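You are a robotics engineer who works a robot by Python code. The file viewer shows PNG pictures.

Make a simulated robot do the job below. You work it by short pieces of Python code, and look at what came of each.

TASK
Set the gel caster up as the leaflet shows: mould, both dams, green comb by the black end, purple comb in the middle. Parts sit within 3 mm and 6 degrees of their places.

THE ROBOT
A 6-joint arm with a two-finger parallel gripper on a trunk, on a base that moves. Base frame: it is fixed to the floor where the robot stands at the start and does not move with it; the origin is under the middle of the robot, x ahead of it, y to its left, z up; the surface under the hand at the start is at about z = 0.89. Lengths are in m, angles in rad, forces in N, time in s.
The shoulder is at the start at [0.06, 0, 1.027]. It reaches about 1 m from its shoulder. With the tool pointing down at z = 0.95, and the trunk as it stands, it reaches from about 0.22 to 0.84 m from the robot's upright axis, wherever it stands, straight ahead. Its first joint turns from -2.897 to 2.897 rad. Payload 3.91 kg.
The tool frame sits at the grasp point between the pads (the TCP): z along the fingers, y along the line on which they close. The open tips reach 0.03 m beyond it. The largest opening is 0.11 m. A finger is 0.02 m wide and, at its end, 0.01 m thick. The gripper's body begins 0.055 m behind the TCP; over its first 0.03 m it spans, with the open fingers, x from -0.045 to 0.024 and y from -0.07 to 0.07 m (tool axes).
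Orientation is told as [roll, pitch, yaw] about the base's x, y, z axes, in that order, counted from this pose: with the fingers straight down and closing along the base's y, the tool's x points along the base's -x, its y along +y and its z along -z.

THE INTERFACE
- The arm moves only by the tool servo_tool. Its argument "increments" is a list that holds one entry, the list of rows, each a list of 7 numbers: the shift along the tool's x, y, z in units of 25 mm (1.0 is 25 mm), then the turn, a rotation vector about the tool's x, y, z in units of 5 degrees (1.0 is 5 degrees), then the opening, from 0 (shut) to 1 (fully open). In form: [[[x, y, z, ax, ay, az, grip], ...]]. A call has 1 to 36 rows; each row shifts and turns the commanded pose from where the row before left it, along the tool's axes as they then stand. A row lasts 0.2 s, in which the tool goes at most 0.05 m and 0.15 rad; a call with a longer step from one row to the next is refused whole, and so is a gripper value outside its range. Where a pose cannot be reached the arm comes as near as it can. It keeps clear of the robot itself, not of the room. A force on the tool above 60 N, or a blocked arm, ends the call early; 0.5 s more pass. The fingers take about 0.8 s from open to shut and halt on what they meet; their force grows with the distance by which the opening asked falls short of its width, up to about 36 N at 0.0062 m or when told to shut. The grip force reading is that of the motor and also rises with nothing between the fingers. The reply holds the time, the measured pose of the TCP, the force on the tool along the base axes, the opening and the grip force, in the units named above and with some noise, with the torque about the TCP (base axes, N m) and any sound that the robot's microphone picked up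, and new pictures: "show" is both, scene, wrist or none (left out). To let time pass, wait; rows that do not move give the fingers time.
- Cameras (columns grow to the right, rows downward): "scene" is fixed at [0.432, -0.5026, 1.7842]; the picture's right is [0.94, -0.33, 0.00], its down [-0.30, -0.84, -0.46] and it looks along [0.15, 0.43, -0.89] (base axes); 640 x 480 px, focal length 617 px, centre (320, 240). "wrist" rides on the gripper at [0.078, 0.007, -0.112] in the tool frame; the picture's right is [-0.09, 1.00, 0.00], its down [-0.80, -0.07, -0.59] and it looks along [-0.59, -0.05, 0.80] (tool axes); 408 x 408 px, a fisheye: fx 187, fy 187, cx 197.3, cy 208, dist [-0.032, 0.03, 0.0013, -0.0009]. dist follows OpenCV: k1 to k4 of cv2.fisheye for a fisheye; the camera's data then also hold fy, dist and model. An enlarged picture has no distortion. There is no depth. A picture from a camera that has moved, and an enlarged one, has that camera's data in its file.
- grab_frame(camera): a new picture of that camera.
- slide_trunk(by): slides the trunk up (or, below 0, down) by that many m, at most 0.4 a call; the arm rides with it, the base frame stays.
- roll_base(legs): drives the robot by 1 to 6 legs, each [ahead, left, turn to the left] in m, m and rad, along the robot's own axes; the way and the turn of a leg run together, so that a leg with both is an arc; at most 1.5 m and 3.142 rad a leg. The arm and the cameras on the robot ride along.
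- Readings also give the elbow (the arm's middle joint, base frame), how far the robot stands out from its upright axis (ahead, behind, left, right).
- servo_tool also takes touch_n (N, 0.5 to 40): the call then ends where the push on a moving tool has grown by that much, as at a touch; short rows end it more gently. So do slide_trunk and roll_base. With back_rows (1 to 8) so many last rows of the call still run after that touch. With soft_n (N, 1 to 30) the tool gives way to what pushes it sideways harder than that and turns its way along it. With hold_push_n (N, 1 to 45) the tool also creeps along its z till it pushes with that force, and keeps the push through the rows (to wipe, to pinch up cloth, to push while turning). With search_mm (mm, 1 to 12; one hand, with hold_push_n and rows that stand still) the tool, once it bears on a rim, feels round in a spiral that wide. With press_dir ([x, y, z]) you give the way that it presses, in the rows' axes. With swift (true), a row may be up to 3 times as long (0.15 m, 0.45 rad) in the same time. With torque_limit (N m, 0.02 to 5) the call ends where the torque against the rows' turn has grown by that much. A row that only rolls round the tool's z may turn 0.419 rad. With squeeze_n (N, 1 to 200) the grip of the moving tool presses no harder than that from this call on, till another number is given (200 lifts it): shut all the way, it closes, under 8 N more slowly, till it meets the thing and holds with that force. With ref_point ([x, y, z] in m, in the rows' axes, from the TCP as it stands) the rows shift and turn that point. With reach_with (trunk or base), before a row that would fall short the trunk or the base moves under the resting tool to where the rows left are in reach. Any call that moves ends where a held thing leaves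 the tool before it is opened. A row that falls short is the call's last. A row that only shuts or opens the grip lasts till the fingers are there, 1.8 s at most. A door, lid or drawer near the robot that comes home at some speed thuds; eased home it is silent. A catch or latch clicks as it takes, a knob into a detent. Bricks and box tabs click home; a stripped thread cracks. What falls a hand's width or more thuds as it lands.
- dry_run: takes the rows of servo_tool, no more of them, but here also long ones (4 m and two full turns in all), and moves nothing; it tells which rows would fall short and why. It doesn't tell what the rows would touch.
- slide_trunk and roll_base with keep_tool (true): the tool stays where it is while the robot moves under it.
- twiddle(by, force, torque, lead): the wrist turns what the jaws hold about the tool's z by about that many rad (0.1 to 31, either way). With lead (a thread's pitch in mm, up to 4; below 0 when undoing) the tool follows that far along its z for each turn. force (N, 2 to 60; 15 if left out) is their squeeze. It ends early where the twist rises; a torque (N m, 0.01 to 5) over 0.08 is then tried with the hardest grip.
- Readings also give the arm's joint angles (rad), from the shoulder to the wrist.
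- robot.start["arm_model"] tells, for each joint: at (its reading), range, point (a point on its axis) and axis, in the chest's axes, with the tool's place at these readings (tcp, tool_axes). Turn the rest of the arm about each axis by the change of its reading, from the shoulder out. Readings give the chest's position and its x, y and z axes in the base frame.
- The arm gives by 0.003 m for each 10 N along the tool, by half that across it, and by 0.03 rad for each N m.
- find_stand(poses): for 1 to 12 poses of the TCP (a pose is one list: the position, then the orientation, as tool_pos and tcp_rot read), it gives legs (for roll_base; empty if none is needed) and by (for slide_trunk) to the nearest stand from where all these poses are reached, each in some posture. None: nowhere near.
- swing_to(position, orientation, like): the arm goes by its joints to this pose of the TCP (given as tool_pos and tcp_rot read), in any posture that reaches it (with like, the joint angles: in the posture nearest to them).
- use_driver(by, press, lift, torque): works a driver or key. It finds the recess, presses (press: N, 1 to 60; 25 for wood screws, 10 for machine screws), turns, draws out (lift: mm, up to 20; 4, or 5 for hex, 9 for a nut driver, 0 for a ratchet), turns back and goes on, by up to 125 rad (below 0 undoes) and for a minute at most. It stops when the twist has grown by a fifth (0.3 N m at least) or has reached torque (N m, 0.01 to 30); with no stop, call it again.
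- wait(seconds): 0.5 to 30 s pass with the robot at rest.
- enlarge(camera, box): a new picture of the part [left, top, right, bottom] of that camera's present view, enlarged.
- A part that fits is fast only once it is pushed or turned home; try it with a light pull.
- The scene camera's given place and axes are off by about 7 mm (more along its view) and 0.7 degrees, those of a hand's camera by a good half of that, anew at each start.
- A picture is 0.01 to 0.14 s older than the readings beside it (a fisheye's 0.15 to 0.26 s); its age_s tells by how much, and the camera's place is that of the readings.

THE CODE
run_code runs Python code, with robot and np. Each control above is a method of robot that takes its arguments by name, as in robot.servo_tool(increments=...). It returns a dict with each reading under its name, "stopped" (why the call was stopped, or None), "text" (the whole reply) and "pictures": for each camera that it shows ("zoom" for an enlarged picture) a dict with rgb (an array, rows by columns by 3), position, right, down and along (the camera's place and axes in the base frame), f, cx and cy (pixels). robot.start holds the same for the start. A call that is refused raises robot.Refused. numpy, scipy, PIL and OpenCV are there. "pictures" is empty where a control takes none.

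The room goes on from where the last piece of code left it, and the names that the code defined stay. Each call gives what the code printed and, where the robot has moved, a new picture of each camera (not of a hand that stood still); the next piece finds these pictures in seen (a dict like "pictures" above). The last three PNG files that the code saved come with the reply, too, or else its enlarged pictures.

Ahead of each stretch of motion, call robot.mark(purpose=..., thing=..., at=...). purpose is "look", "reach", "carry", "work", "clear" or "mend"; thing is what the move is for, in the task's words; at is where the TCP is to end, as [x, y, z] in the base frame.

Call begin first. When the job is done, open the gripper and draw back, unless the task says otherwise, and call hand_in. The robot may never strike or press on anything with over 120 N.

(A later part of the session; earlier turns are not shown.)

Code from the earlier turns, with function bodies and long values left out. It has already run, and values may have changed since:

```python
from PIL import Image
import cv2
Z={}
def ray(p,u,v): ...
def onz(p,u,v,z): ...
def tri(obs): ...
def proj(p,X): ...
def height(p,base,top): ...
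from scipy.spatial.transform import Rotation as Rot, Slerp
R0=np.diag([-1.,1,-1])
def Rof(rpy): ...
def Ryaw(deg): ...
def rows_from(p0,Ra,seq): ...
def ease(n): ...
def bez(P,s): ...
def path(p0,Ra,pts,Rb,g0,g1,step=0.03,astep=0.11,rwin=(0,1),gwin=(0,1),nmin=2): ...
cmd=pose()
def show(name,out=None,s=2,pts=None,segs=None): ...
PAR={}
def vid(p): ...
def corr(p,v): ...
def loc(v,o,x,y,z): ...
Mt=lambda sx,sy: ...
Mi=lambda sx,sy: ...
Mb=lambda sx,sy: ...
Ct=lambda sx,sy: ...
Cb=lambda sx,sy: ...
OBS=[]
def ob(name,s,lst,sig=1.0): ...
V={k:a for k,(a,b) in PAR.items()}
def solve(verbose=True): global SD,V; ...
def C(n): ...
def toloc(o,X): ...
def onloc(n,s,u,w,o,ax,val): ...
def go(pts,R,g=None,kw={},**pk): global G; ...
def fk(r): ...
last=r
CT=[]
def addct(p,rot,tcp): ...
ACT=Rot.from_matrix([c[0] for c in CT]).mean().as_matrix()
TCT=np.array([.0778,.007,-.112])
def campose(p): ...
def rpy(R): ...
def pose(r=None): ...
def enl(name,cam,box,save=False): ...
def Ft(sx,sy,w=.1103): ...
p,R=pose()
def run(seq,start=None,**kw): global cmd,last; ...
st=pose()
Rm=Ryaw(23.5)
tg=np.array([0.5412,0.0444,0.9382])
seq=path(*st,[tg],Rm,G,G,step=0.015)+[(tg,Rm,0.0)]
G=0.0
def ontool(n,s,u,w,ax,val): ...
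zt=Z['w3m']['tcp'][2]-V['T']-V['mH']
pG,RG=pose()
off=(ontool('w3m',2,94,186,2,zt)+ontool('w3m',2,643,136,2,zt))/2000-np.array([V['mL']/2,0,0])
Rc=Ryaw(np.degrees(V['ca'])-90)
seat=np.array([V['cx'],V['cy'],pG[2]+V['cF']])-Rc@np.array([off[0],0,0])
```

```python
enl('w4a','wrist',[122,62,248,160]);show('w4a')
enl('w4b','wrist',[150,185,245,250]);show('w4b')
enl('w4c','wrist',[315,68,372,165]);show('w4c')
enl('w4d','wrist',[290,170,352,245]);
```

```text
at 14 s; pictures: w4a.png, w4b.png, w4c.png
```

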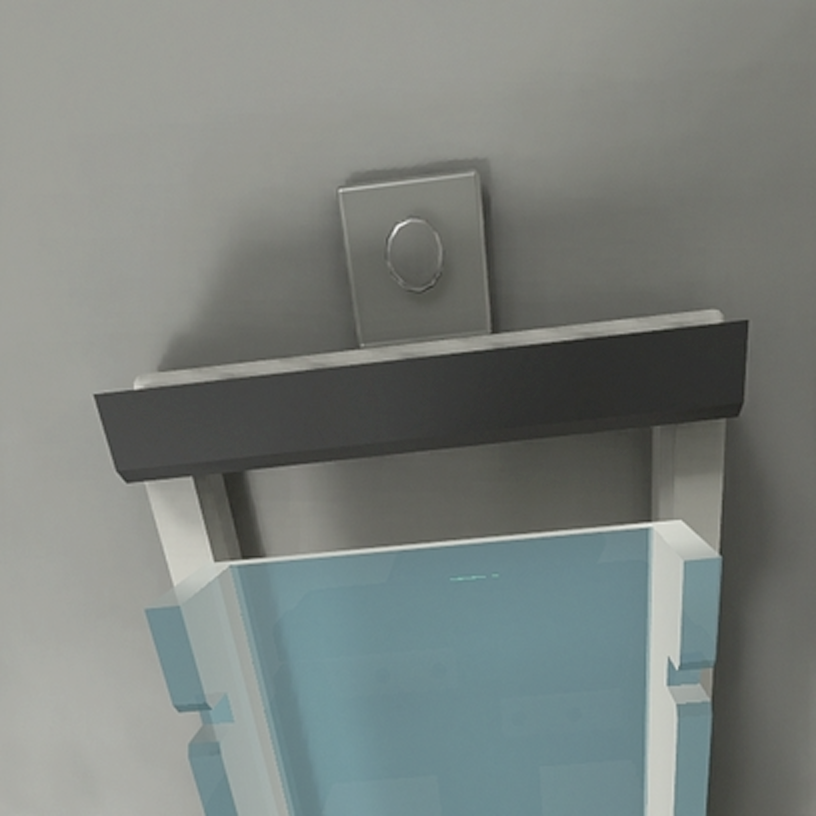

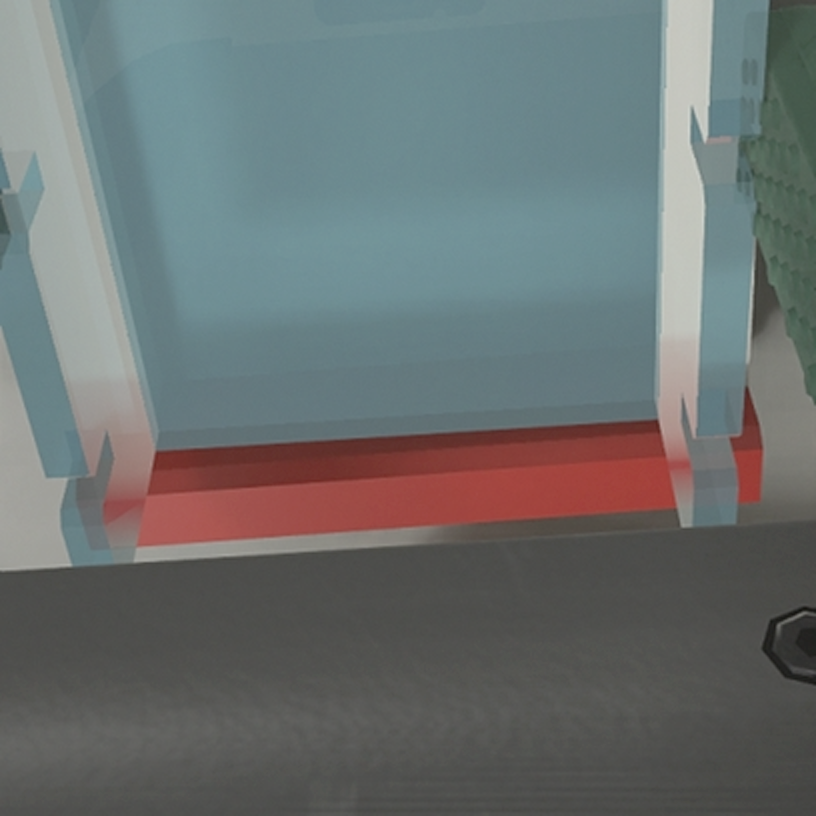

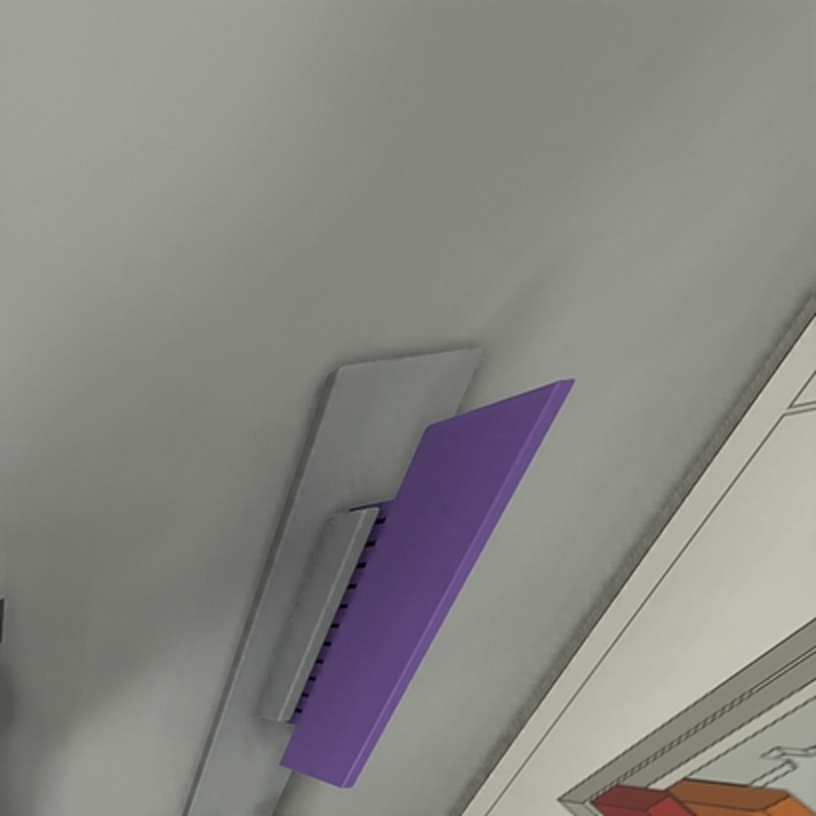

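```python
ob('w4a',2,[(Ct(-1,1),93,394),(Ct(1,1),749,319)],.6)
ob('w4b',2,[(Ct(1,-1),760,501)],.8)
PAR['mW']=(.078,.0004)
solve();print(np.degrees([V['ma'],V['ca']]))
zt=Z['w3m']['tcp'][2]-V['T']-V['mH']
a=ontool('w4a',2,145,610,2,zt);b=ontool('w4a',2,721,556,2,zt);print('mould corners in tool',a,b)
print(ontool('w4b',2,47,478,2,zt),ontool('w4b',2,742,434,2,zt))
p,R=pose();print('tcp in caster',toloc('c',p)*1000)
for q in (a,b): print(toloc('c',p+R@q/1000)*1000)
print(onloc('w4a',2,93,394,'c',2,V['cH']),onloc('w4a',2,749,319,'c',2,V['cH']),onloc('w4b',2,760,501,'c',2,V['cH']))
```

```text
st0=3.0(3.1) sr0=1.1(3.1) wt0=2.9(0.4) wr0=2.7(2.1) st1=-4.7(3.0) sr1=2.8(3.3) wt1=-0.9(0.6) wr1=8.3(1.9) st2=-7.2(2.9) sr2=-4.6(1.8) wt2=0.1(0.7) wr2=1.2(1.4) T=889.3(1.3) mx=541.3(0.4) my=45.0(0.4) ma=411.5(1.9) mL=109.8(0.4) mW=77.9(0.3) mH=31.0(0.8) mt=5.0(0.1) cx=541.6(0.4) cy=-148.0(0.5) ca=371.5(1.9) cL=159.0(0.5) cW=99.9(0.3) cH=34.9(0.8) cF=11.3(0.8) fx=9.7(0.1) fz=30.0(0.7) e0=0.2(0.2) e1=-0.2(0.3) e2=0.0(0.3)
views [[ 0.0708  0.061  -0.0485  0.5109 -0.2292  0.3655]
 [-0.3893  0.0853  0.425  -0.5251  0.1535  0.4326]
 [-0.      0.     -0.      0.      0.     -0.    ]
 [ 0.6354 -0.8787  0.1572 -0.959  -0.2709  0.2675]
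 [ 0.12   -0.3516 -1.2063 -0.4779 -0.0388 -0.5388]]
w1m [[0.0, -0.5], [0.3, 0.0], [0.1, -0.4], [0.1, 0.6], [-0.9, -0.3], [0.2, -0.1], [-0.1, 0.3], [-0.5, 0.9]]
mould [[1.1, 1.1], [0.9, 0.1], [-1.2, 0.2], [-0.7, -0.8], [0.9, -0.6], [-0.9, 0.4]]
cA [[1.6, 1.4], [2.1, 1.1]]
cB [[1.0, -0.0], [0.1, -0.4], [0.3, -1.7], [-3.4, 2.4]]
w1cb [[-0.1, 0.1], [0.9, 0.3], [0.1, 0.1], [0.5, -1.5]]
w1cr [[0.0, 0.1], [-0.1, -0.3]]
w0a [[-0.2, 0.3], [-0.5, -1.2], [-0.5, 0.6]]
w2m [[0.2, -0.7], [0.5, 0.1], [0.2, -0.2], [0.0, 0.1], [-0.0, -0.5], [0.1, 0.2], [0.3, 0.3], [-0.0, 0.4]]
w2c [[0.7, 0.4], [-0.1, -0.2], [-0.8, -0.3], [0.1, -0.1]]
w1fl [[0.4, 0.3], [1.2, 0.4]]
w1fr [[-0.9, -0.4], [-1.3, -0.0]]
s1f [[-0.4, -1.5], [-0.8, -1.4], [-3.2, -3.6]]
w2fl [[0.3, 0.1], [0.4, 0.3]]
w2fr [[-1.0, 0.0], [-0.7, -0.7]]
w4a [[-1.0, -0.2], [0.5, 0.1]]
w4b [[0.8, 0.6]]
[23.5763 21.2836]
mould corners in tool [ 54.093  -39.1275  18.2516] [54.0811 38.7248 18.2516]
[-34.5532 -39.2961  18.2516] [-35.0713  38.4742  18.2516]
tcp in caster [ 0.2531  0.4702 87.6215]
[-38.4244  54.7991  69.1134]
[39.4251 54.285  69.5378]
[-49.1539  79.059   34.8699] [49.5025 79.1154 34.8699] [ 49.3317 -78.4713  34.8699]
at 14 s; pictures: none, as the robot has not moved
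```

```python
Rc=Ryaw(np.degrees(V['ca'])-90)
tg=loc(V,'c',.0003,.0011,0);tg[2]=.9525
go([tg+[0,0,.015],tg],Rc,step=.006,kw=dict(touch_n=5))
enl('w5a','wrist',[112,62,258,160]);show('w5a')
enl('s5','scene',[235,225,385,365]);show('s5')
p,R=pose();print('tcp in caster',toloc('c',p)*1000)
```

```text
t: 15.2 | tool_pos: [0.5397, -0.1468, 0.9541] | tcp_rot: [-0.001, -0.003, -1.198] | wrist_force: [-0.3, -0.7, -0.3] | wrist_torque: [0.0, -0.01, 0.04] | grip_width: 0.0777 | grasp_force: 18.7 | joint angles: [0.164, 0.654, 0.0, 1.496, -0.003, 0.99, 1.035]
pose [ 0.5403 -0.1462  0.9536] [  0.0718  -0.1277 -68.6401] err mm [-1.1  0.6  1.1] deg [-0.09 -0.11  0.08]
tcp in caster [-0.5     2.1078 64.2604]
at 15 s; pictures: scene, wrist, w5a.png, s5.png
```

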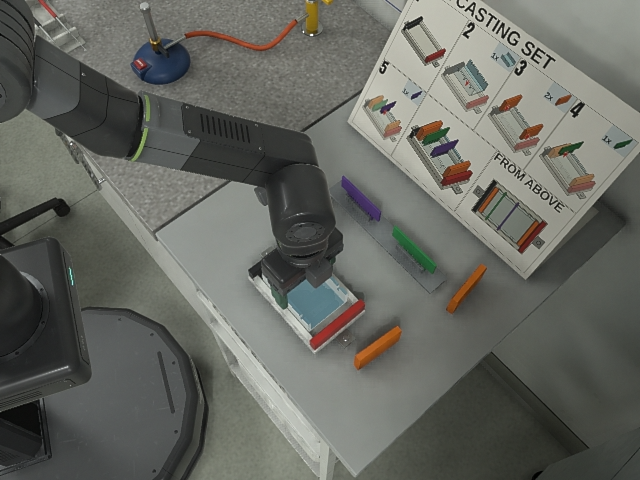

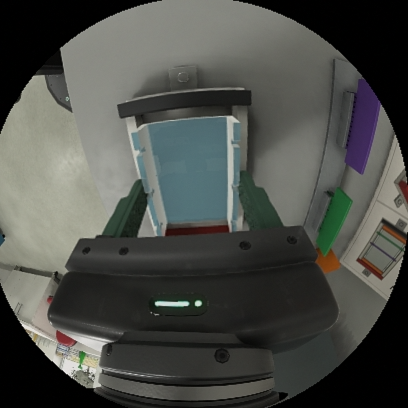

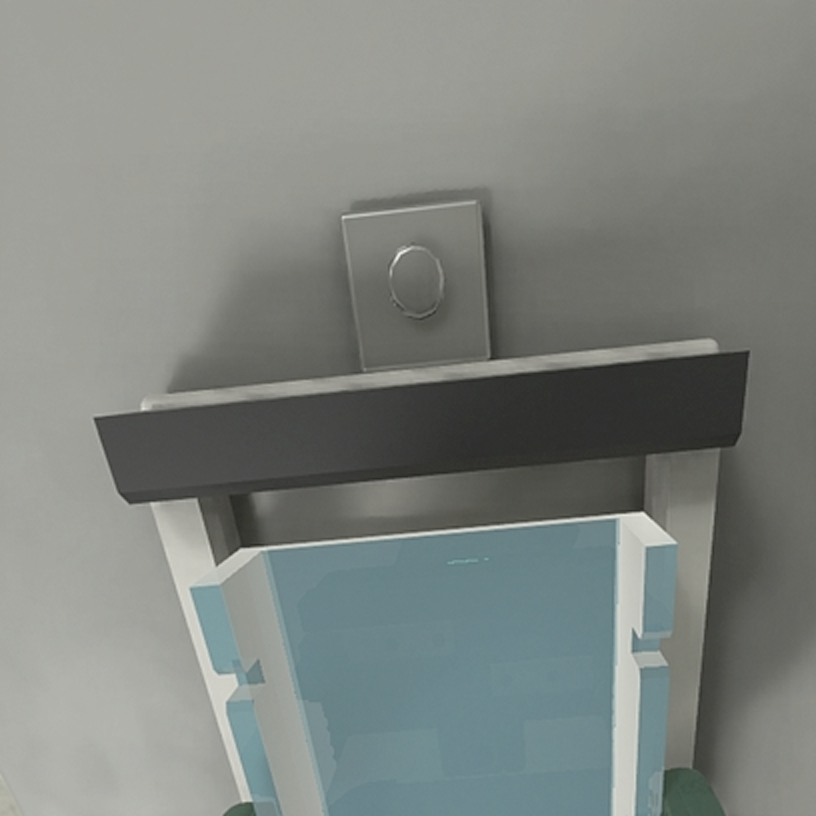

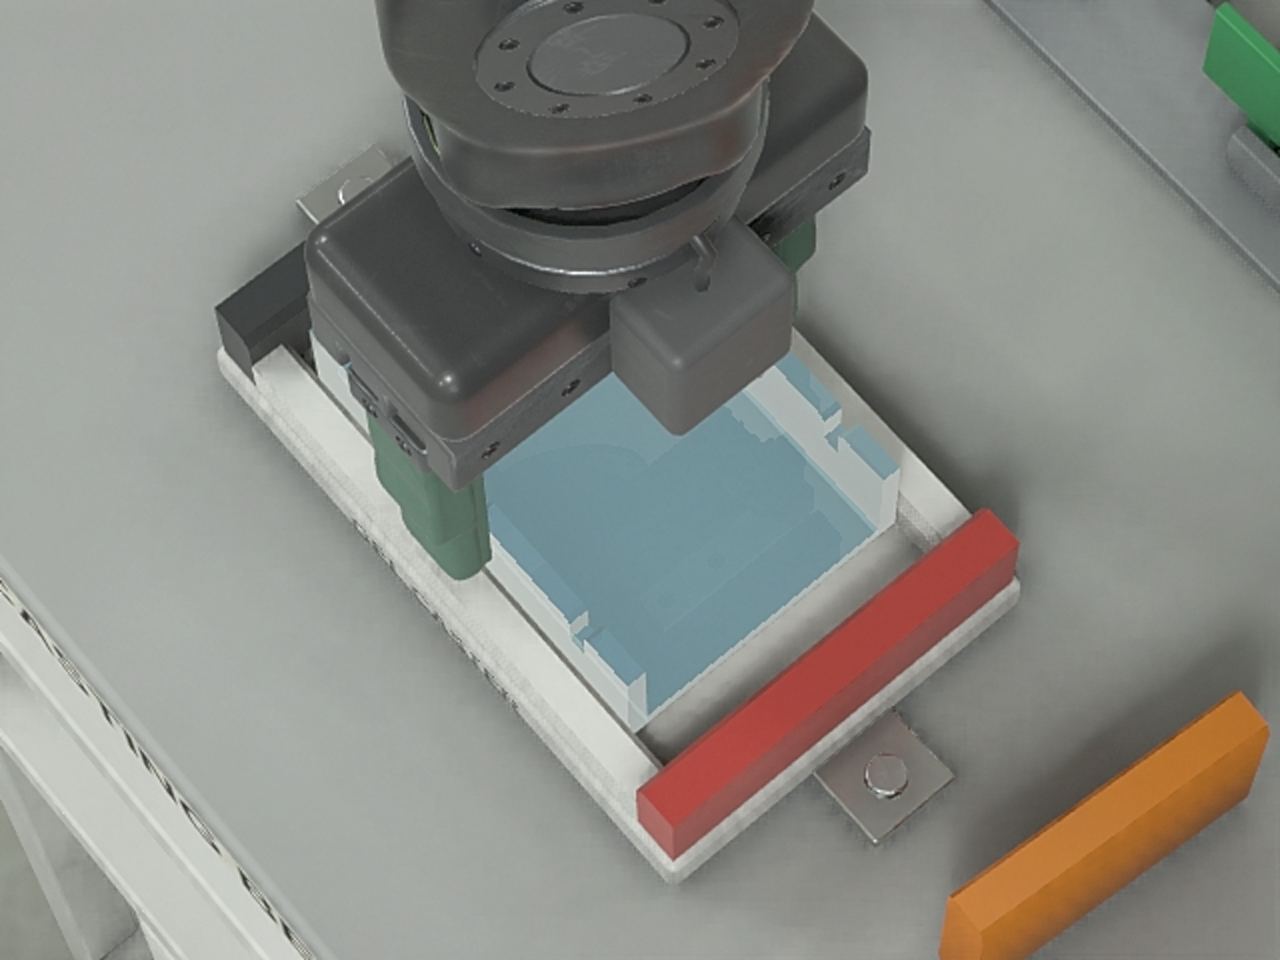

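```python
ob('w5a',2,[(Ct(-1,1),93,417),(Ct(1,1),750,350)],.6)
solve(False)
print({k:round(V[k]*1000,1) for k in V})
def pair(n,s,q1,q2,W,o='c'):
    zs=np.linspace(-0.02,.2,2201);best=min(zs,key=lambda z:abs(np.linalg.norm(onloc(n,s,*q1,o,2,z)-onloc(n,s,*q2,o,2,z))-W))
    return onloc(n,s,*q1,o,2,best),onloc(n,s,*q2,o,2,best)
print('wall',pair('w5a',2,(93,417),(750,350),100))
print('mould',pair('w5a',2,(190,588),(677,543),78))
p,R=pose();h=p[2]-V['T']-.0183;print(h)
print('scene mould',onloc('s5',2,628,686,'c',2,h),onloc('s5',2,900,467,'c',2,h))
print('scene red',onloc('s5',2,671,825,'c',2,V['cH']),onloc('s5',2,1020,541,'c',2,V['cH']))
```

```text
{'st0': np.float64(2.6), 'sr0': np.float64(1.1), 'wt0': np.float64(3.1), 'wr0': np.float64(2.2), 'st1': np.float64(-4.8), 'sr1': np.float64(3.0), 'wt1': np.float64(-1.0), 'wr1': np.float64(7.6), 'st2': np.float64(-6.6), 'sr2': np.float64(-4.0), 'wt2': np.float64(0.0), 'wr2': np.float64(1.2), 'T': np.float64(889.6), 'mx': np.float64(541.2), 'my': np.float64(44.9), 'ma': np.float64(411.0), 'mL': np.float64(109.7), 'mW': np.float64(77.8), 'mH': np.float64(30.9), 'mt': np.float64(5.0), 'cx': np.float64(541.3), 'cy': np.float64(-147.9), 'ca': np.float64(370.7), 'cL': np.float64(158.8), 'cW': np.float64(99.8), 'cH': np.float64(34.9), 'cF': np.float64(11.4), 'fx': np.float64(9.7), 'fz': np.float64(30.0), 'e0': np.float64(0.3), 'e1': np.float64(-0.2), 'e2': np.float64(0.0)}
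wall (array([-50.3135,  79.4421,  35.3   ]), array([49.7155, 79.3697, 35.3   ]))
mould (array([-39.5479,  55.9769,  45.1   ]), array([38.4807, 55.988 , 45.1   ]))
0.045628167355182034
scene mould [-39.4635 -52.1956  45.6282] [ 38.1232 -52.3983  45.6282]
scene red [-50.1787 -78.8372  34.9012] [ 49.7734 -79.5603  34.9012]
at 15 s; pictures: none, as the robot has not moved
```

```python
enl('s5b','scene',[298,280,378,340])
pts=[loc(V,'c',x,-.054,z) for x in(-.0395,.0385) for z in (h,h-.031)]
show('s5b',pts=pts)
```

```text
at 15 s; pictures: s5b.png
```

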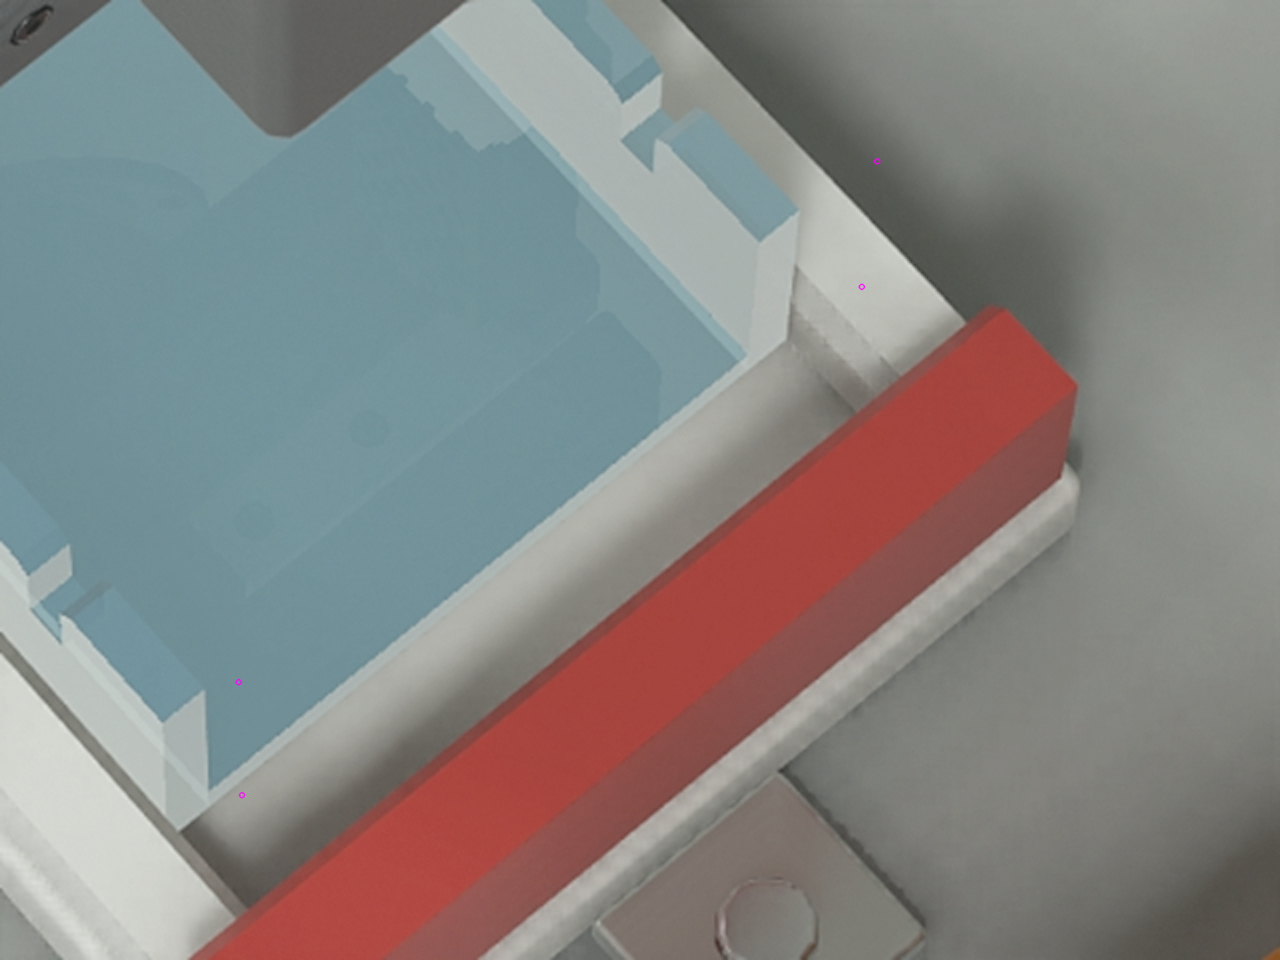

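```python
def show(name,out=None,s=2,pts=None,segs=None):
    p=C(name);im=cv2.resize(p['rgb'],None,fx=s,fy=s,interpolation=cv2.INTER_CUBIC)
    im=np.clip(255*(im/255.)**0.75,0,255).astype(np.uint8)
    if segs is not None:
        for a,b in segs:
            q=proj(p,np.array([a,b]))*s-0.5
            cv2.line(im,tuple(int(x*16) for x in q[0]),tuple(int(x*16) for x in q[1]),(255,255,0),1,cv2.LINE_AA,4)
    if pts is not None:
        for q in proj(p,np.array(pts))*s-0.5: cv2.circle(im,tuple(int(x*16) for x in q),40,(255,0,255),1,cv2.LINE_AA,4)
    Image.fromarray(im).save((out or name)+'.png')
for hh in (.0451,.0456,.047):
    print(onloc('s5b',2,163,723,'c',2,hh),onloc('s5b',2,799,211,'c',2,hh),onloc('s5b',2,786,343,'c',2,hh-V['mH']))
print(onloc('s5b',2,1078,385,'c',2,V['cH']),onloc('s5b',2,1003,310,'c',2,V['cH']),onloc('s5b',2,990,308,'c',0,.05))
print('notch',[onloc('s5b',2,*q,'c',0,.0333) for q in [(759,242),(667,144),(656,139),(653,173),(622,139),(622,102),(613,87)]])
print('black inner',onloc('w5a',2,130,504,'c',0,-.0503),onloc('w5a',2,735,445,'c',0,.0497))
```

```text
[-39.5504 -52.1557  45.1   ] [ 38.2341 -52.3673  45.1   ] [ 37.7099 -53.1444  14.1751]
[-39.6601 -52.2954  45.6   ] [ 38.079  -52.5069  45.6   ] [ 37.5605 -53.2786  14.6751]
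[-39.9672 -52.6866  47.    ] [ 37.6449 -52.8977  47.    ] [ 37.1423 -53.6546  16.0751]
[ 49.5577 -79.7136  34.9012] [ 49.3025 -69.54    34.9012] [ 50.     -67.386   30.2096]
notch [array([ 33.3   , -52.2664,  45.1106]), array([ 33.3   , -39.2733,  45.2183]), array([ 33.3   , -37.7831,  43.741 ]), array([ 33.3   , -37.7531,  35.4147]), array([ 33.3   , -33.291 ,  35.6568]), array([ 33.3   , -32.9301,  43.9527]), array([ 33.3   , -31.5939,  45.1662])]
black inner [-50.3     67.1813  32.0369] [49.7    67.2014 32.2642]
at 15 s; pictures: none, as the robot has not moved
```

```python
enl('s5c','scene',[243,245,303,290]);show('s5c')
enl('w5b','wrist',[118,112,270,250]);show('w5b')
print(onloc('s5',2,311,330,'c',2,.0451))
```

```text
[-39.2187  57.2394  45.1   ]
at 15 s; pictures: s5c.png, w5b.png
```

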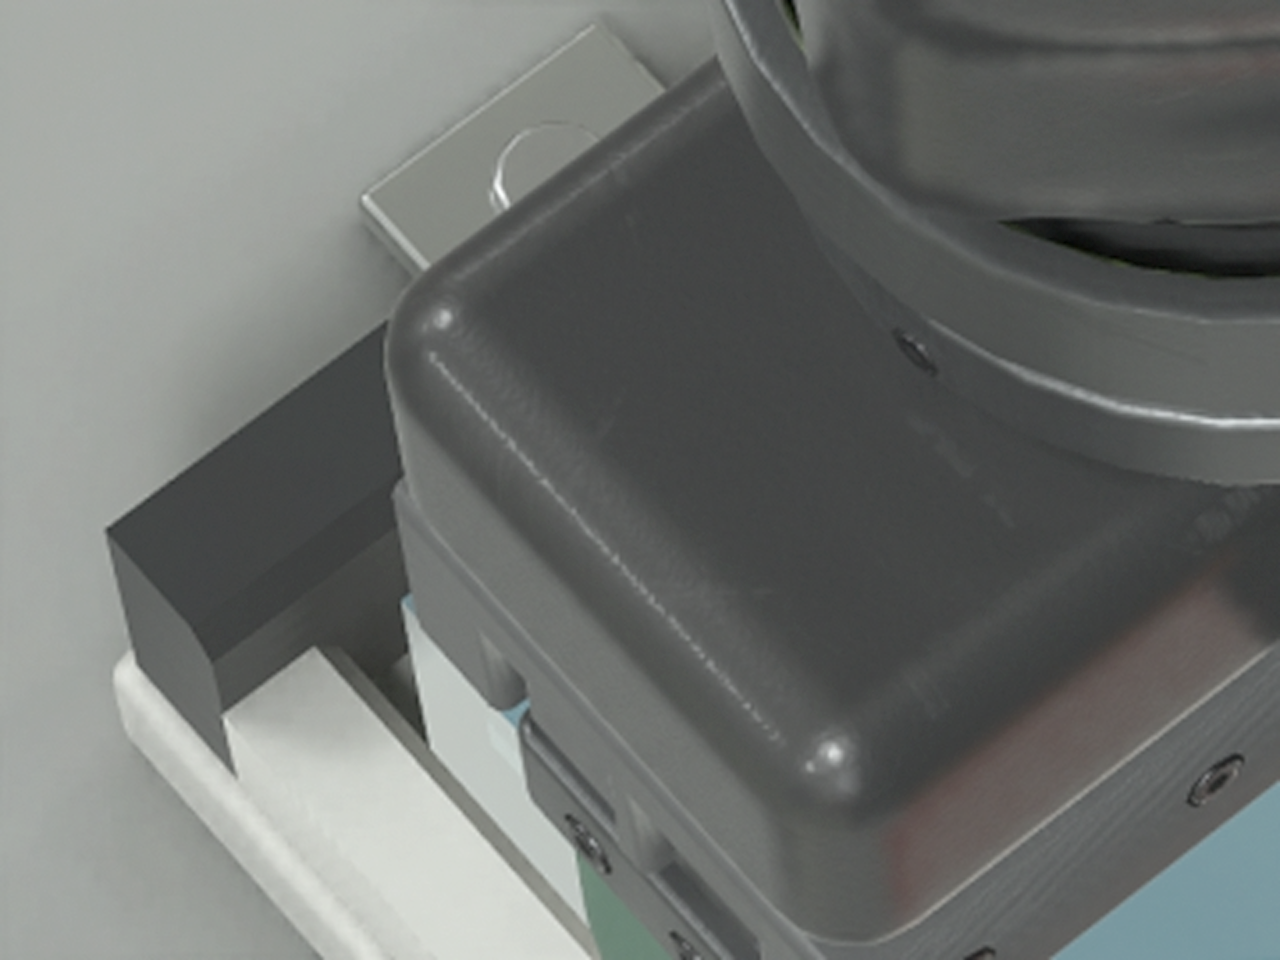

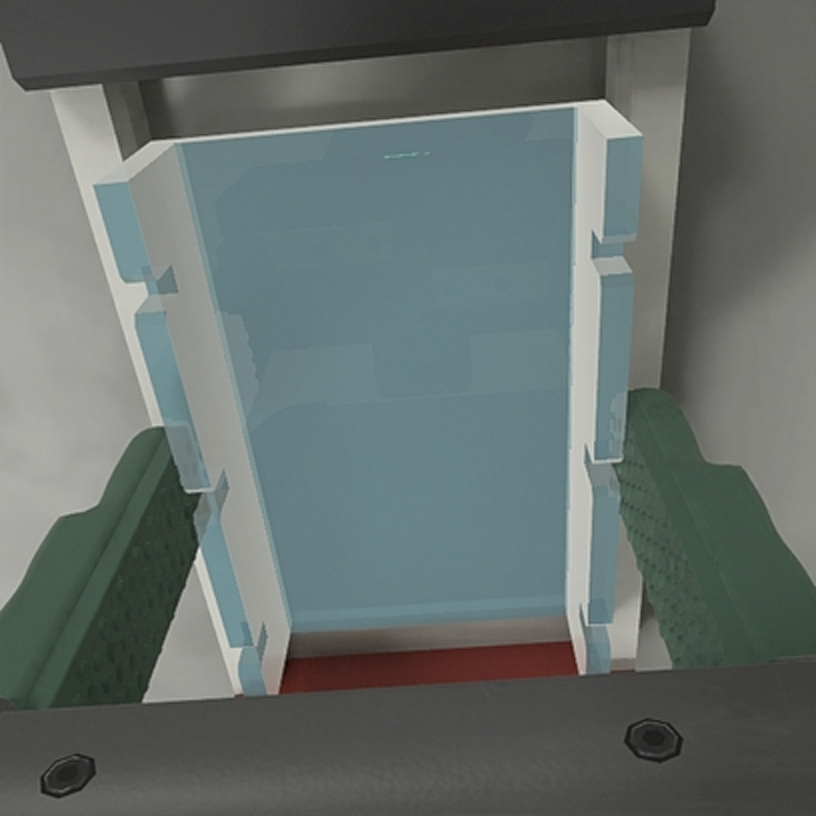

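```python
print(onloc('s5c',2,106,530,'c',2,V['cH']),onloc('s5c',2,402,602,'c',2,.0451))
def ax(o='c'):
    a=V[o+'a'];return np.array([np.cos(a),np.sin(a),0]),np.array([-np.sin(a),np.cos(a),0])
ex,ey=ax();ez=np.array([0,0,1.])
p,R=pose()
a=p-.0015*ey+.0002*ex
seq=[(a-.001*ez,R,0)]+[(a-d*ez,R,0) for d in (.0025,.004,.005,.006,.007)]
run(seq,start=(p,R),touch_n=3)
enl('w6a','wrist',[112,62,258,160]);show('w6a')
enl('s6b','scene',[298,280,378,340]);show('s6b')
p,R=pose();print('tcp in caster',toloc('c',p)*1000)
```

```text
[-50.0099  79.8716  34.9012] [-39.5016  57.2995  45.1   ]
t: 16.6 | tool_pos: [0.5399, -0.1469, 0.9506] | tcp_rot: [-0.001, -0.001, -1.198] | wrist_force: [-0.6, -0.8, -0.2] | wrist_torque: [0.01, 0.02, -0.01] | grip_width: 0.0777 | grasp_force: 18.5 | joint angles: [0.166, 0.66, 0.0, 1.494, -0.002, 0.986, 1.033] | stopped in row 4: the force on the tool changed by as much as was asked; the commanded pose now lies on the row's line, as far along as the tool got
pose [ 0.5407 -0.1473  0.9504] [ -0.0405  -0.0287 -68.6252] err mm [-0.4  0.2  3.9] deg [0.05 0.14 0.01]
tcp in caster [-0.3799  0.8053 60.8072]
at 17 s; pictures: scene, wrist, w6a.png, s6b.png
```

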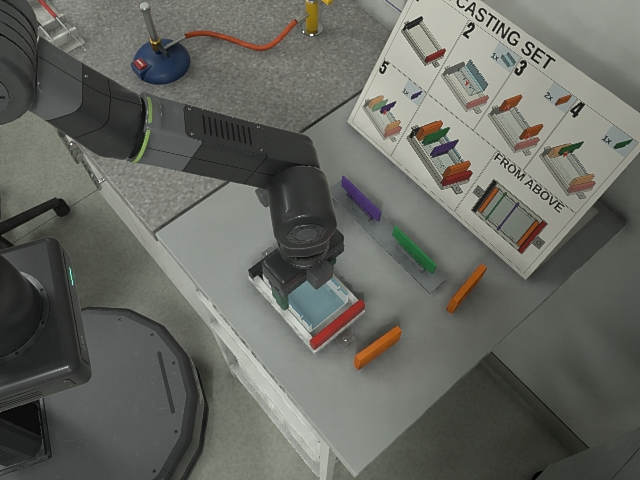

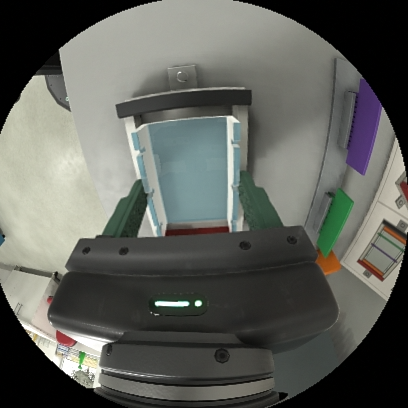

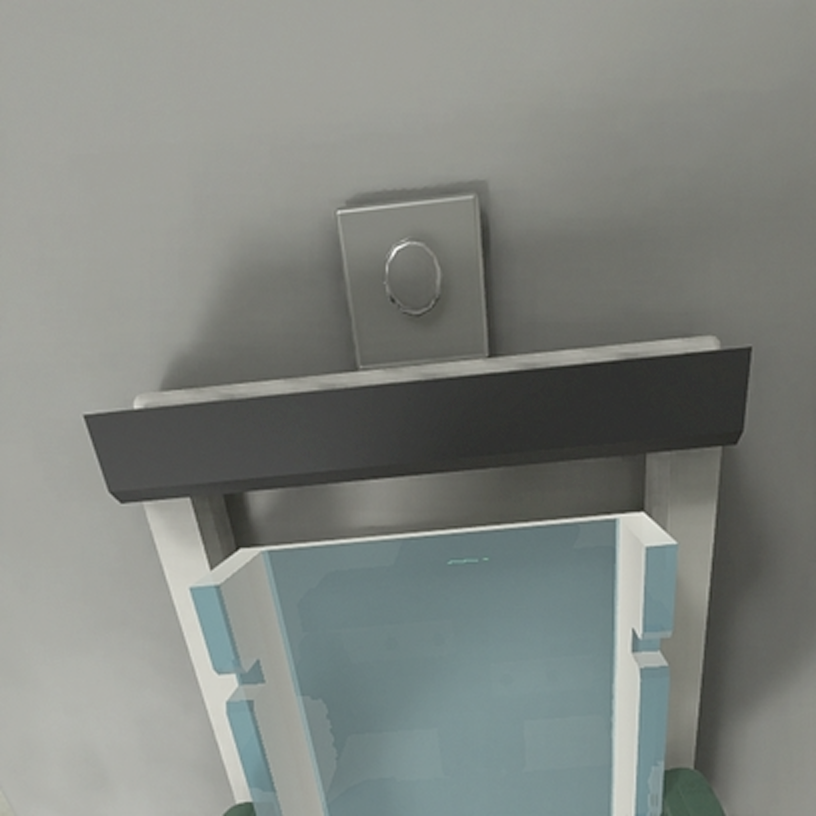

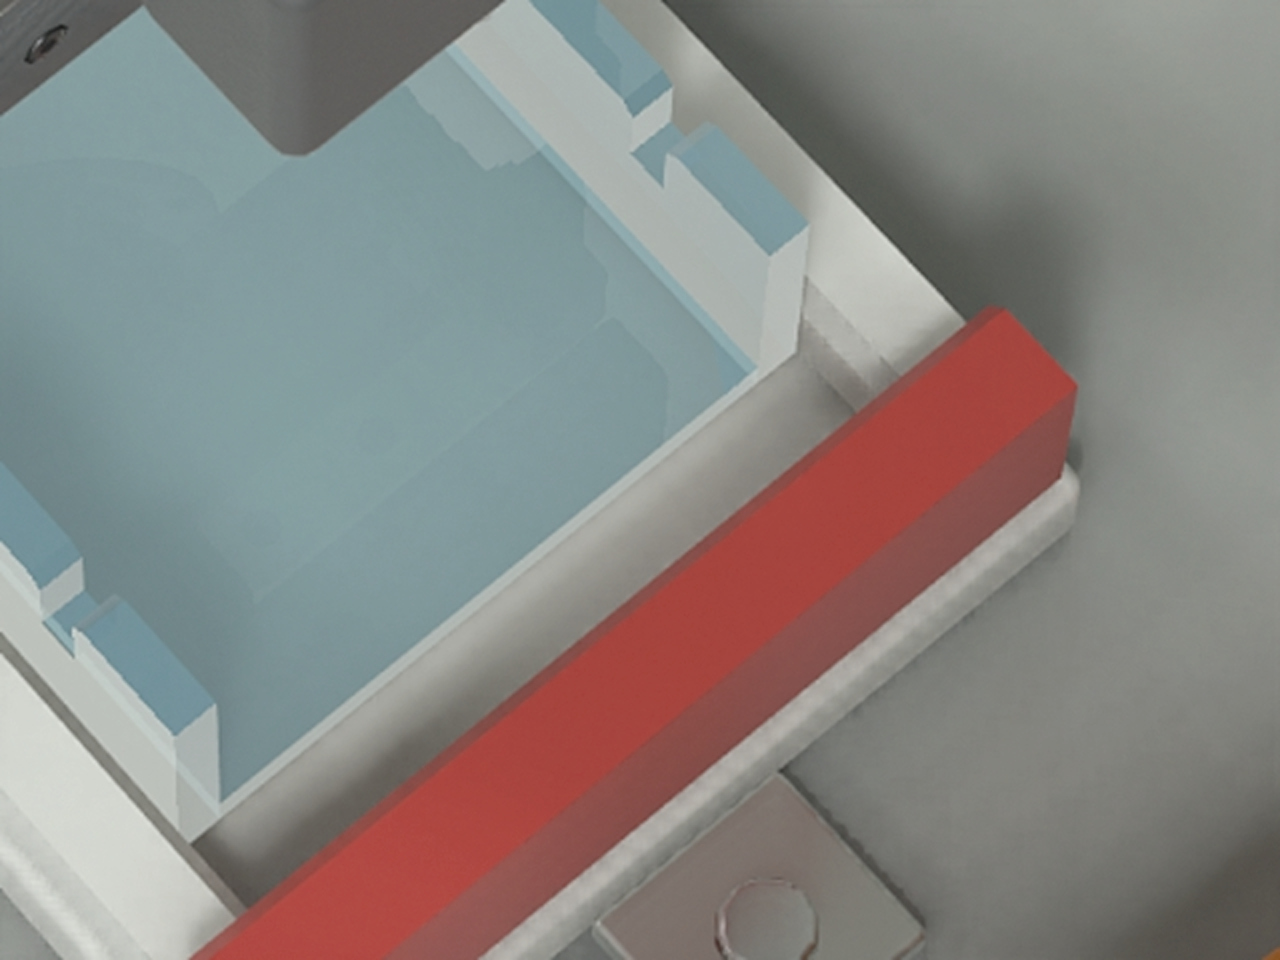

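```python
ob('w6a',2,[(Ct(-1,1),83,415),(Ct(1,1),752,346)],.6)
PAR['cF']=(.012,.0003)
PAR.update(nx=(.5413,.005),ny=(-.148,.005),na=(.371+np.pi/2,.02))
Nt=lambda sx,sy:(lambda v,p:loc(v,'n',sx*v['mL']/2,sy*v['mW']/2,v['mH']+v['cF']))
Nb=lambda sx,sy:(lambda v,p:loc(v,'n',sx*v['mL']/2,sy*v['mW']/2,v['cF']))
ob('w6a',2,[(Nt(1,1),190,588),(Nt(1,-1),678,543),(Nb(1,1),241,548),(Nb(1,-1),644,511)],.6)
ob('s6b',2,[(Nt(-1,1),174,736),(Nt(-1,-1),809,224),(Nb(-1,-1),797,352)],1.2)
ob('s6b',2,[(Ct(1,-1),1078,385),(Cb(1,-1),1061,478)],1.2)
ob('s5c',2,[(Ct(-1,1),106,530)],1.5)
solve()
print('mould in caster',toloc('c',loc(V,'n',0,0,0))*1000,np.degrees(V['na']-V['ca'])-90)
enl('s6d1','scene',[340,315,415,375]);show('s6d1')
enl('s6d2','scene',[432,258,504,318]);show('s6d2')
```

```text
st0=4.7(2.4) sr0=1.9(2.4) wt0=3.3(0.3) wr0=0.9(1.9) st1=-3.7(2.3) sr1=0.9(2.6) wt1=-1.3(0.6) wr1=6.5(1.7) st2=-7.6(2.5) sr2=-4.3(1.6) wt2=-0.1(0.7) wr2=1.4(1.3) T=889.0(1.0) mx=541.0(0.3) my=44.8(0.3) ma=410.6(1.8) mL=109.7(0.3) mW=77.8(0.2) mH=31.8(0.3) mt=5.0(0.1) cx=541.2(0.3) cy=-148.3(0.4) ca=370.2(1.7) cL=159.4(0.5) cW=99.9(0.3) cH=35.5(0.4) cF=11.9(0.3) fx=9.7(0.1) fz=30.0(0.7) e0=0.4(0.2) e1=-0.2(0.2) e2=0.0(0.3) nx=541.0(0.3) ny=-147.0(0.4) na=1938.7(2.2)
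views [[ 0.0737  0.0414 -0.0188  0.2305 -0.254   0.3262]
 [-0.2541  0.0912  0.4002 -0.1075 -0.2853  0.3395]
 [-0.     -0.      0.     -0.     -0.     -0.    ]
 [ 0.6381 -0.7726  0.0606 -0.7149 -0.6278  0.1294]
 [-0.1259  0.1547  0.3672  0.4133  0.2545 -0.3101]
 [-0.2932 -0.6169 -0.0296  0.0817  0.2489  0.6758]
 [ 0.447  -0.063  -1.5006 -0.0981 -0.09   -0.3213]]
w1m [[0.0, -0.5], [0.4, -0.1], [0.2, -0.4], [0.1, 0.6], [-0.9, -0.3], [0.3, -0.2], [-0.0, 0.2], [-0.6, 0.9]]
mould [[0.8, 0.4], [0.5, -0.1], [-1.0, 0.3], [-0.3, -1.2], [1.0, 0.0], [-1.0, 1.7]]
cA [[0.8, 0.3], [1.8, 0.6]]
cB [[0.1, 0.7], [0.0, 0.8], [-0.4, -0.8], [-3.3, 3.7]]
w1cb [[-0.2, 0.1], [0.9, 0.4], [0.2, 0.0], [0.6, -1.5]]
w1cr [[-0.2, 0.1], [-0.2, -0.4]]
w0a [[0.1, 0.3], [-0.5, -1.4], [-0.5, 0.4]]
w2m [[0.1, -0.7], [0.6, 0.0], [0.2, -0.1], [0.1, 0.2], [-0.1, -0.4], [0.1, 0.1], [0.3, 0.3], [-0.0, 0.5]]
w2c [[0.5, 0.4], [-0.0, -0.2], [-0.8, -0.4], [0.2, -0.1]]
w1fl [[0.5, 0.5], [1.5, 0.5]]
w1fr [[-1.2, -0.5], [-1.5, -0.0]]
s1f [[-0.4, -1.5], [-0.7, -1.4], [-3.7, -4.1]]
w2fl [[0.4, 0.3], [0.7, 0.4]]
w2fr [[-1.3, -0.0], [-0.9, -0.7]]
w4a [[-1.1, -0.2], [0.5, 0.0]]
w4b [[0.6, 1.1]]
w5a [[0.4, 0.1], [-0.3, -0.1]]
w6a [[0.3, 0.1], [0.2, -0.2], [-0.3, -0.6], [0.4, -0.0], [-0.1, 0.3], [-0.3, 0.3]]
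s6b [[0.8, -0.1], [0.6, 0.7], [-0.6, -0.3], [-0.1, -0.6], [0.1, -1.9]]
s5c [[1.3, 0.8]]
mould in caster [0.1915 1.262  0.    ] -0.1303926357833518
at 17 s; pictures: s6d1.png, s6d2.png
```

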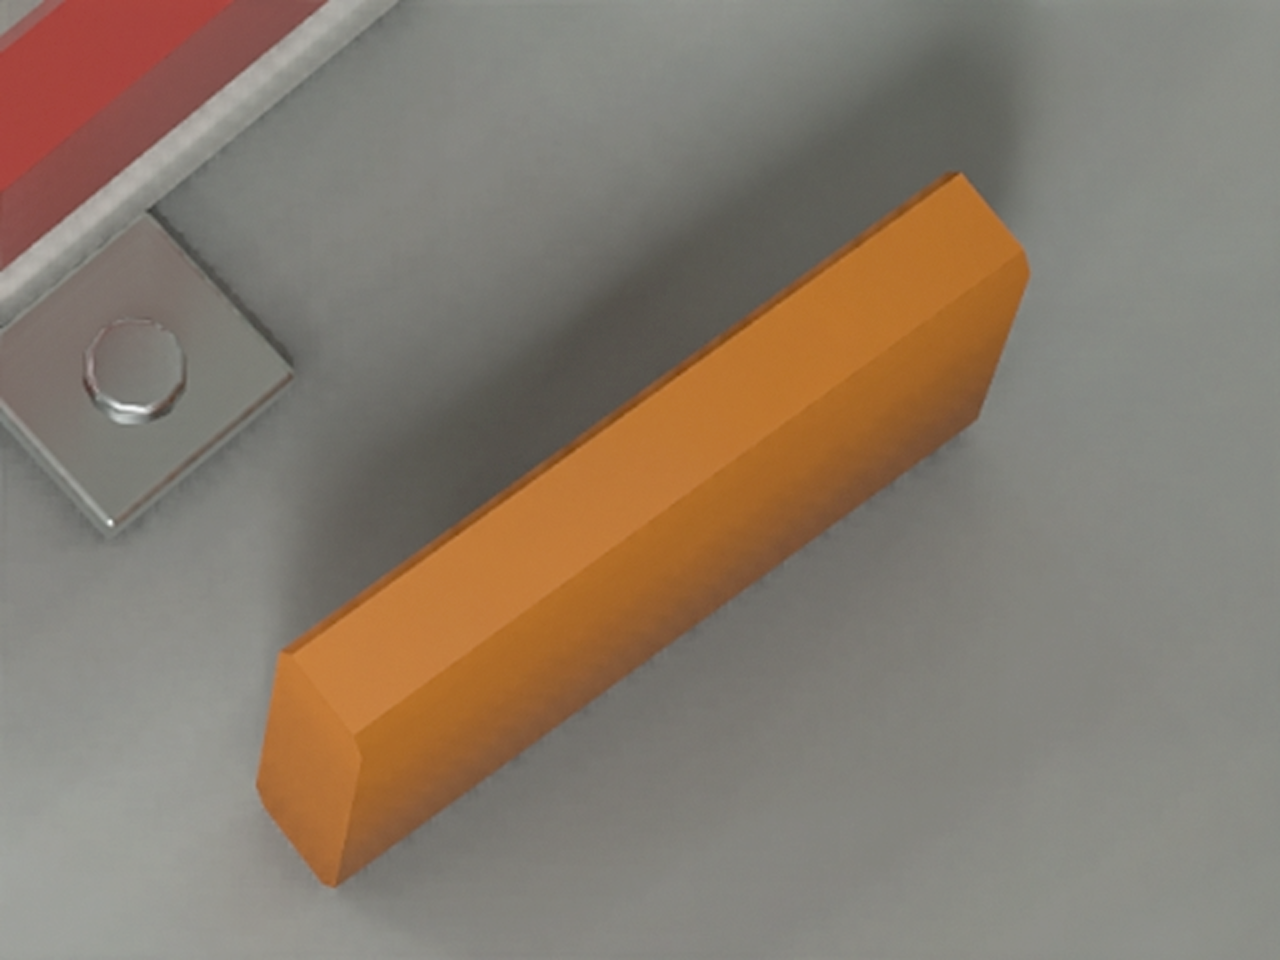

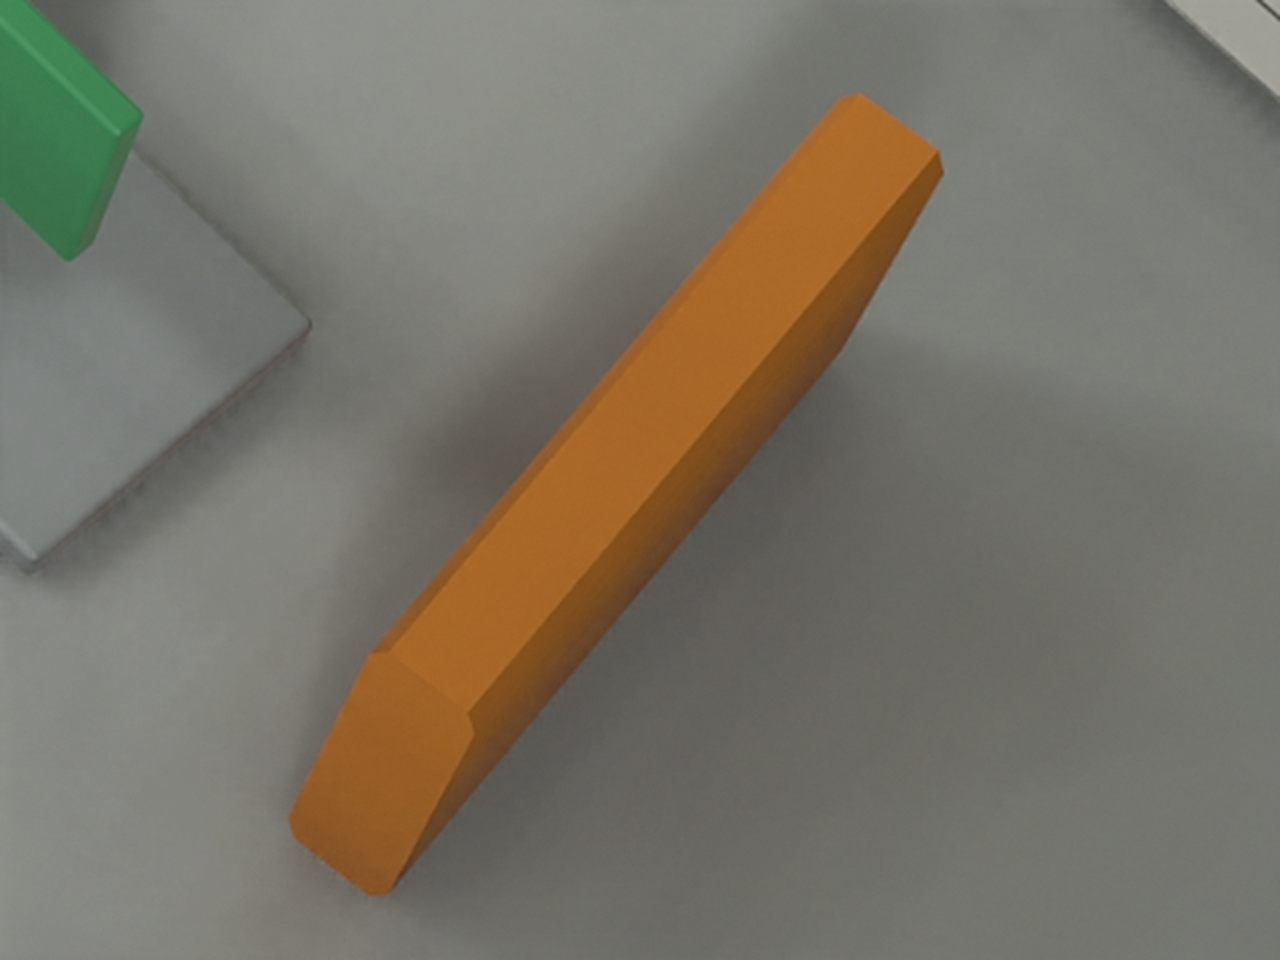

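```python
PAR.update(dL=(.076,.005),dT=(.012,.002),dH=(.048,.01),dcw=(.0015,.001),dch=(.003,.002),ax=(.608,.02),ay=(-.27,.02),aa=(.28,.1),bx=(.77,.02),by=(-.23,.02),ba=(.5,.1))
def Dp(o,sx,sy,lv,z0=None):
    def f(v,p):
        y=v['dT']/2-(v['dcw'] if lv in(0,3) else 0);z=[0,v['dch'],v['dH']-v['dch'],v['dH']][lv]
        return loc(v,o,sx*v['dL']/2,sy*y,z+(v[z0] if z0 else 0))
    return f
ob('s6d1',2,[(Dp('a',*k),*q) for k,q in [((-1,1,3),(291,654)),((-1,-1,3),(355,735)),((1,-1,3),(1024,248)),((1,1,3),(961,173)),((-1,1,2),(279,655)),((-1,-1,2),(361,757)),((1,-1,2),(1030,273)),((1,1,2),(946,174)),((-1,1,1),(256,786)),((-1,-1,1),(336,887)),((1,-1,1),(978,419))]],1.5)
ob('s6d2',2,[(Dp('b',*k),*q) for k,q in [((-1,1,3),(387,652)),((-1,-1,3),(468,712)),((1,-1,3),(938,152)),((1,1,3),(860,93)),((-1,1,2),(369,655)),((-1,-1,2),(474,734)),((1,-1,2),(944,172)),((1,1,2),(840,98)),((-1,1,1),(288,820)),((-1,-1,1),(390,892)),((1,-1,1),(840,351)),((-1,1,0),(295,838)),((-1,-1,0),(372,896))]],1.5)
solve()
print(np.degrees([V['aa'],V['ba'],V['ca']]))
```

```text
st0=5.8(2.0) sr0=3.0(2.2) wt0=3.2(0.3) wr0=0.8(1.9) st1=-2.8(2.1) sr1=-0.3(2.1) wt1=-1.3(0.6) wr1=6.6(1.7) st2=-7.0(2.5) sr2=-4.0(1.5) wt2=-0.2(0.7) wr2=1.4(1.3) T=889.1(1.0) mx=540.9(0.3) my=44.8(0.3) ma=410.7(1.8) mL=109.6(0.3) mW=77.7(0.2) mH=31.8(0.3) mt=5.0(0.1) cx=541.2(0.3) cy=-148.2(0.4) ca=370.2(1.7) cL=159.3(0.5) cW=99.8(0.3) cH=35.4(0.3) cF=11.9(0.3) fx=9.7(0.1) fz=30.0(0.7) e0=0.4(0.2) e1=-0.2(0.2) e2=0.0(0.3) nx=540.9(0.3) ny=-147.0(0.4) na=1938.8(2.2) dL=76.7(0.3) dT=11.9(0.2) dH=47.9(0.6) dcw=1.4(0.1) dch=3.1(0.3) ax=610.3(0.6) ay=-271.4(0.7) aa=290.6(2.7) bx=774.8(0.9) by=-229.1(0.8) ba=509.8(2.6)
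views [[ 0.0778  0.0451 -0.0201  0.2469 -0.2692  0.3464]
 [-0.2371  0.0773  0.3997 -0.1237 -0.3067  0.3032]
 [-0.      0.      0.     -0.     -0.      0.    ]
 [ 0.6549 -0.7884  0.035  -0.714  -0.6232  0.084 ]
 [-0.1182  0.149   0.3702  0.4142  0.2518 -0.301 ]
 [-0.2846 -0.6171 -0.0332  0.0864  0.2446  0.6759]
 [ 0.4581 -0.0693 -1.4928 -0.0919 -0.0882 -0.2875]]
w1m [[0.0, -0.5], [0.5, -0.1], [0.2, -0.4], [0.1, 0.6], [-0.9, -0.3], [0.3, -0.2], [-0.0, 0.2], [-0.6, 0.9]]
mould [[0.8, 0.4], [0.6, -0.1], [-0.9, 0.5], [-0.3, -1.0], [1.1, 0.2], [-0.8, 1.8]]
cA [[0.6, 0.4], [1.8, 0.7]]
cB [[-0.1, 0.7], [0.0, 0.7], [-0.5, -0.7], [-3.2, 3.7]]
w1cb [[-0.3, 0.2], [0.9, 0.4], [0.1, 0.1], [0.5, -1.5]]
w1cr [[-0.2, 0.1], [-0.2, -0.4]]
w0a [[0.1, 0.2], [-0.5, -1.4], [-0.6, 0.4]]
w2m [[0.1, -0.7], [0.6, 0.0], [0.2, -0.1], [0.1, 0.1], [-0.1, -0.4], [0.2, 0.1], [0.3, 0.3], [-0.0, 0.5]]
w2c [[0.5, 0.5], [-0.0, -0.2], [-0.9, -0.4], [0.2, -0.2]]
w1fl [[0.5, 0.5], [1.6, 0.5]]
w1fr [[-1.2, -0.4], [-1.5, 0.0]]
s1f [[-0.5, -1.4], [-0.8, -1.4], [-3.9, -4.3]]
w2fl [[0.4, 0.3], [0.7, 0.4]]
w2fr [[-1.3, 0.0], [-1.0, -0.7]]
w4a [[-1.1, -0.2], [0.5, 0.0]]
w4b [[0.6, 1.1]]
w5a [[0.4, 0.1], [-0.3, -0.1]]
w6a [[0.3, 0.0], [0.2, -0.2], [-0.3, -0.5], [0.4, -0.0], [-0.1, 0.3], [-0.3, 0.3]]
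s6b [[0.6, -0.2], [0.6, 0.6], [-0.4, -0.3], [-0.1, -0.7], [0.2, -1.8]]
s5c [[1.2, 0.9]]
s6d1 [[0.3, 0.4], [-0.4, 0.3], [-0.1, 1.1], [-0.4, -0.0], [0.7, -1.2], [0.3, 0.5], [-0.2, 0.0], [0.4, -0.7], [0.5, -0.3], [-0.6, 0.1], [-0.6, -0.2]]
s6d2 [[0.8, 0.1], [0.3, 0.3], [0.3, -0.8], [-0.2, 0.2], [0.6, 0.2], [0.1, 0.0], [-0.5, 0.3], [0.1, 0.1], [0.2, -1.1], [-1.1, 1.0], [0.7, -0.7], [-0.4, 0.0], [-0.9, 0.2]]
[16.6498 29.2068 21.21  ]
at 17 s; pictures: none, as the robot has not moved
```

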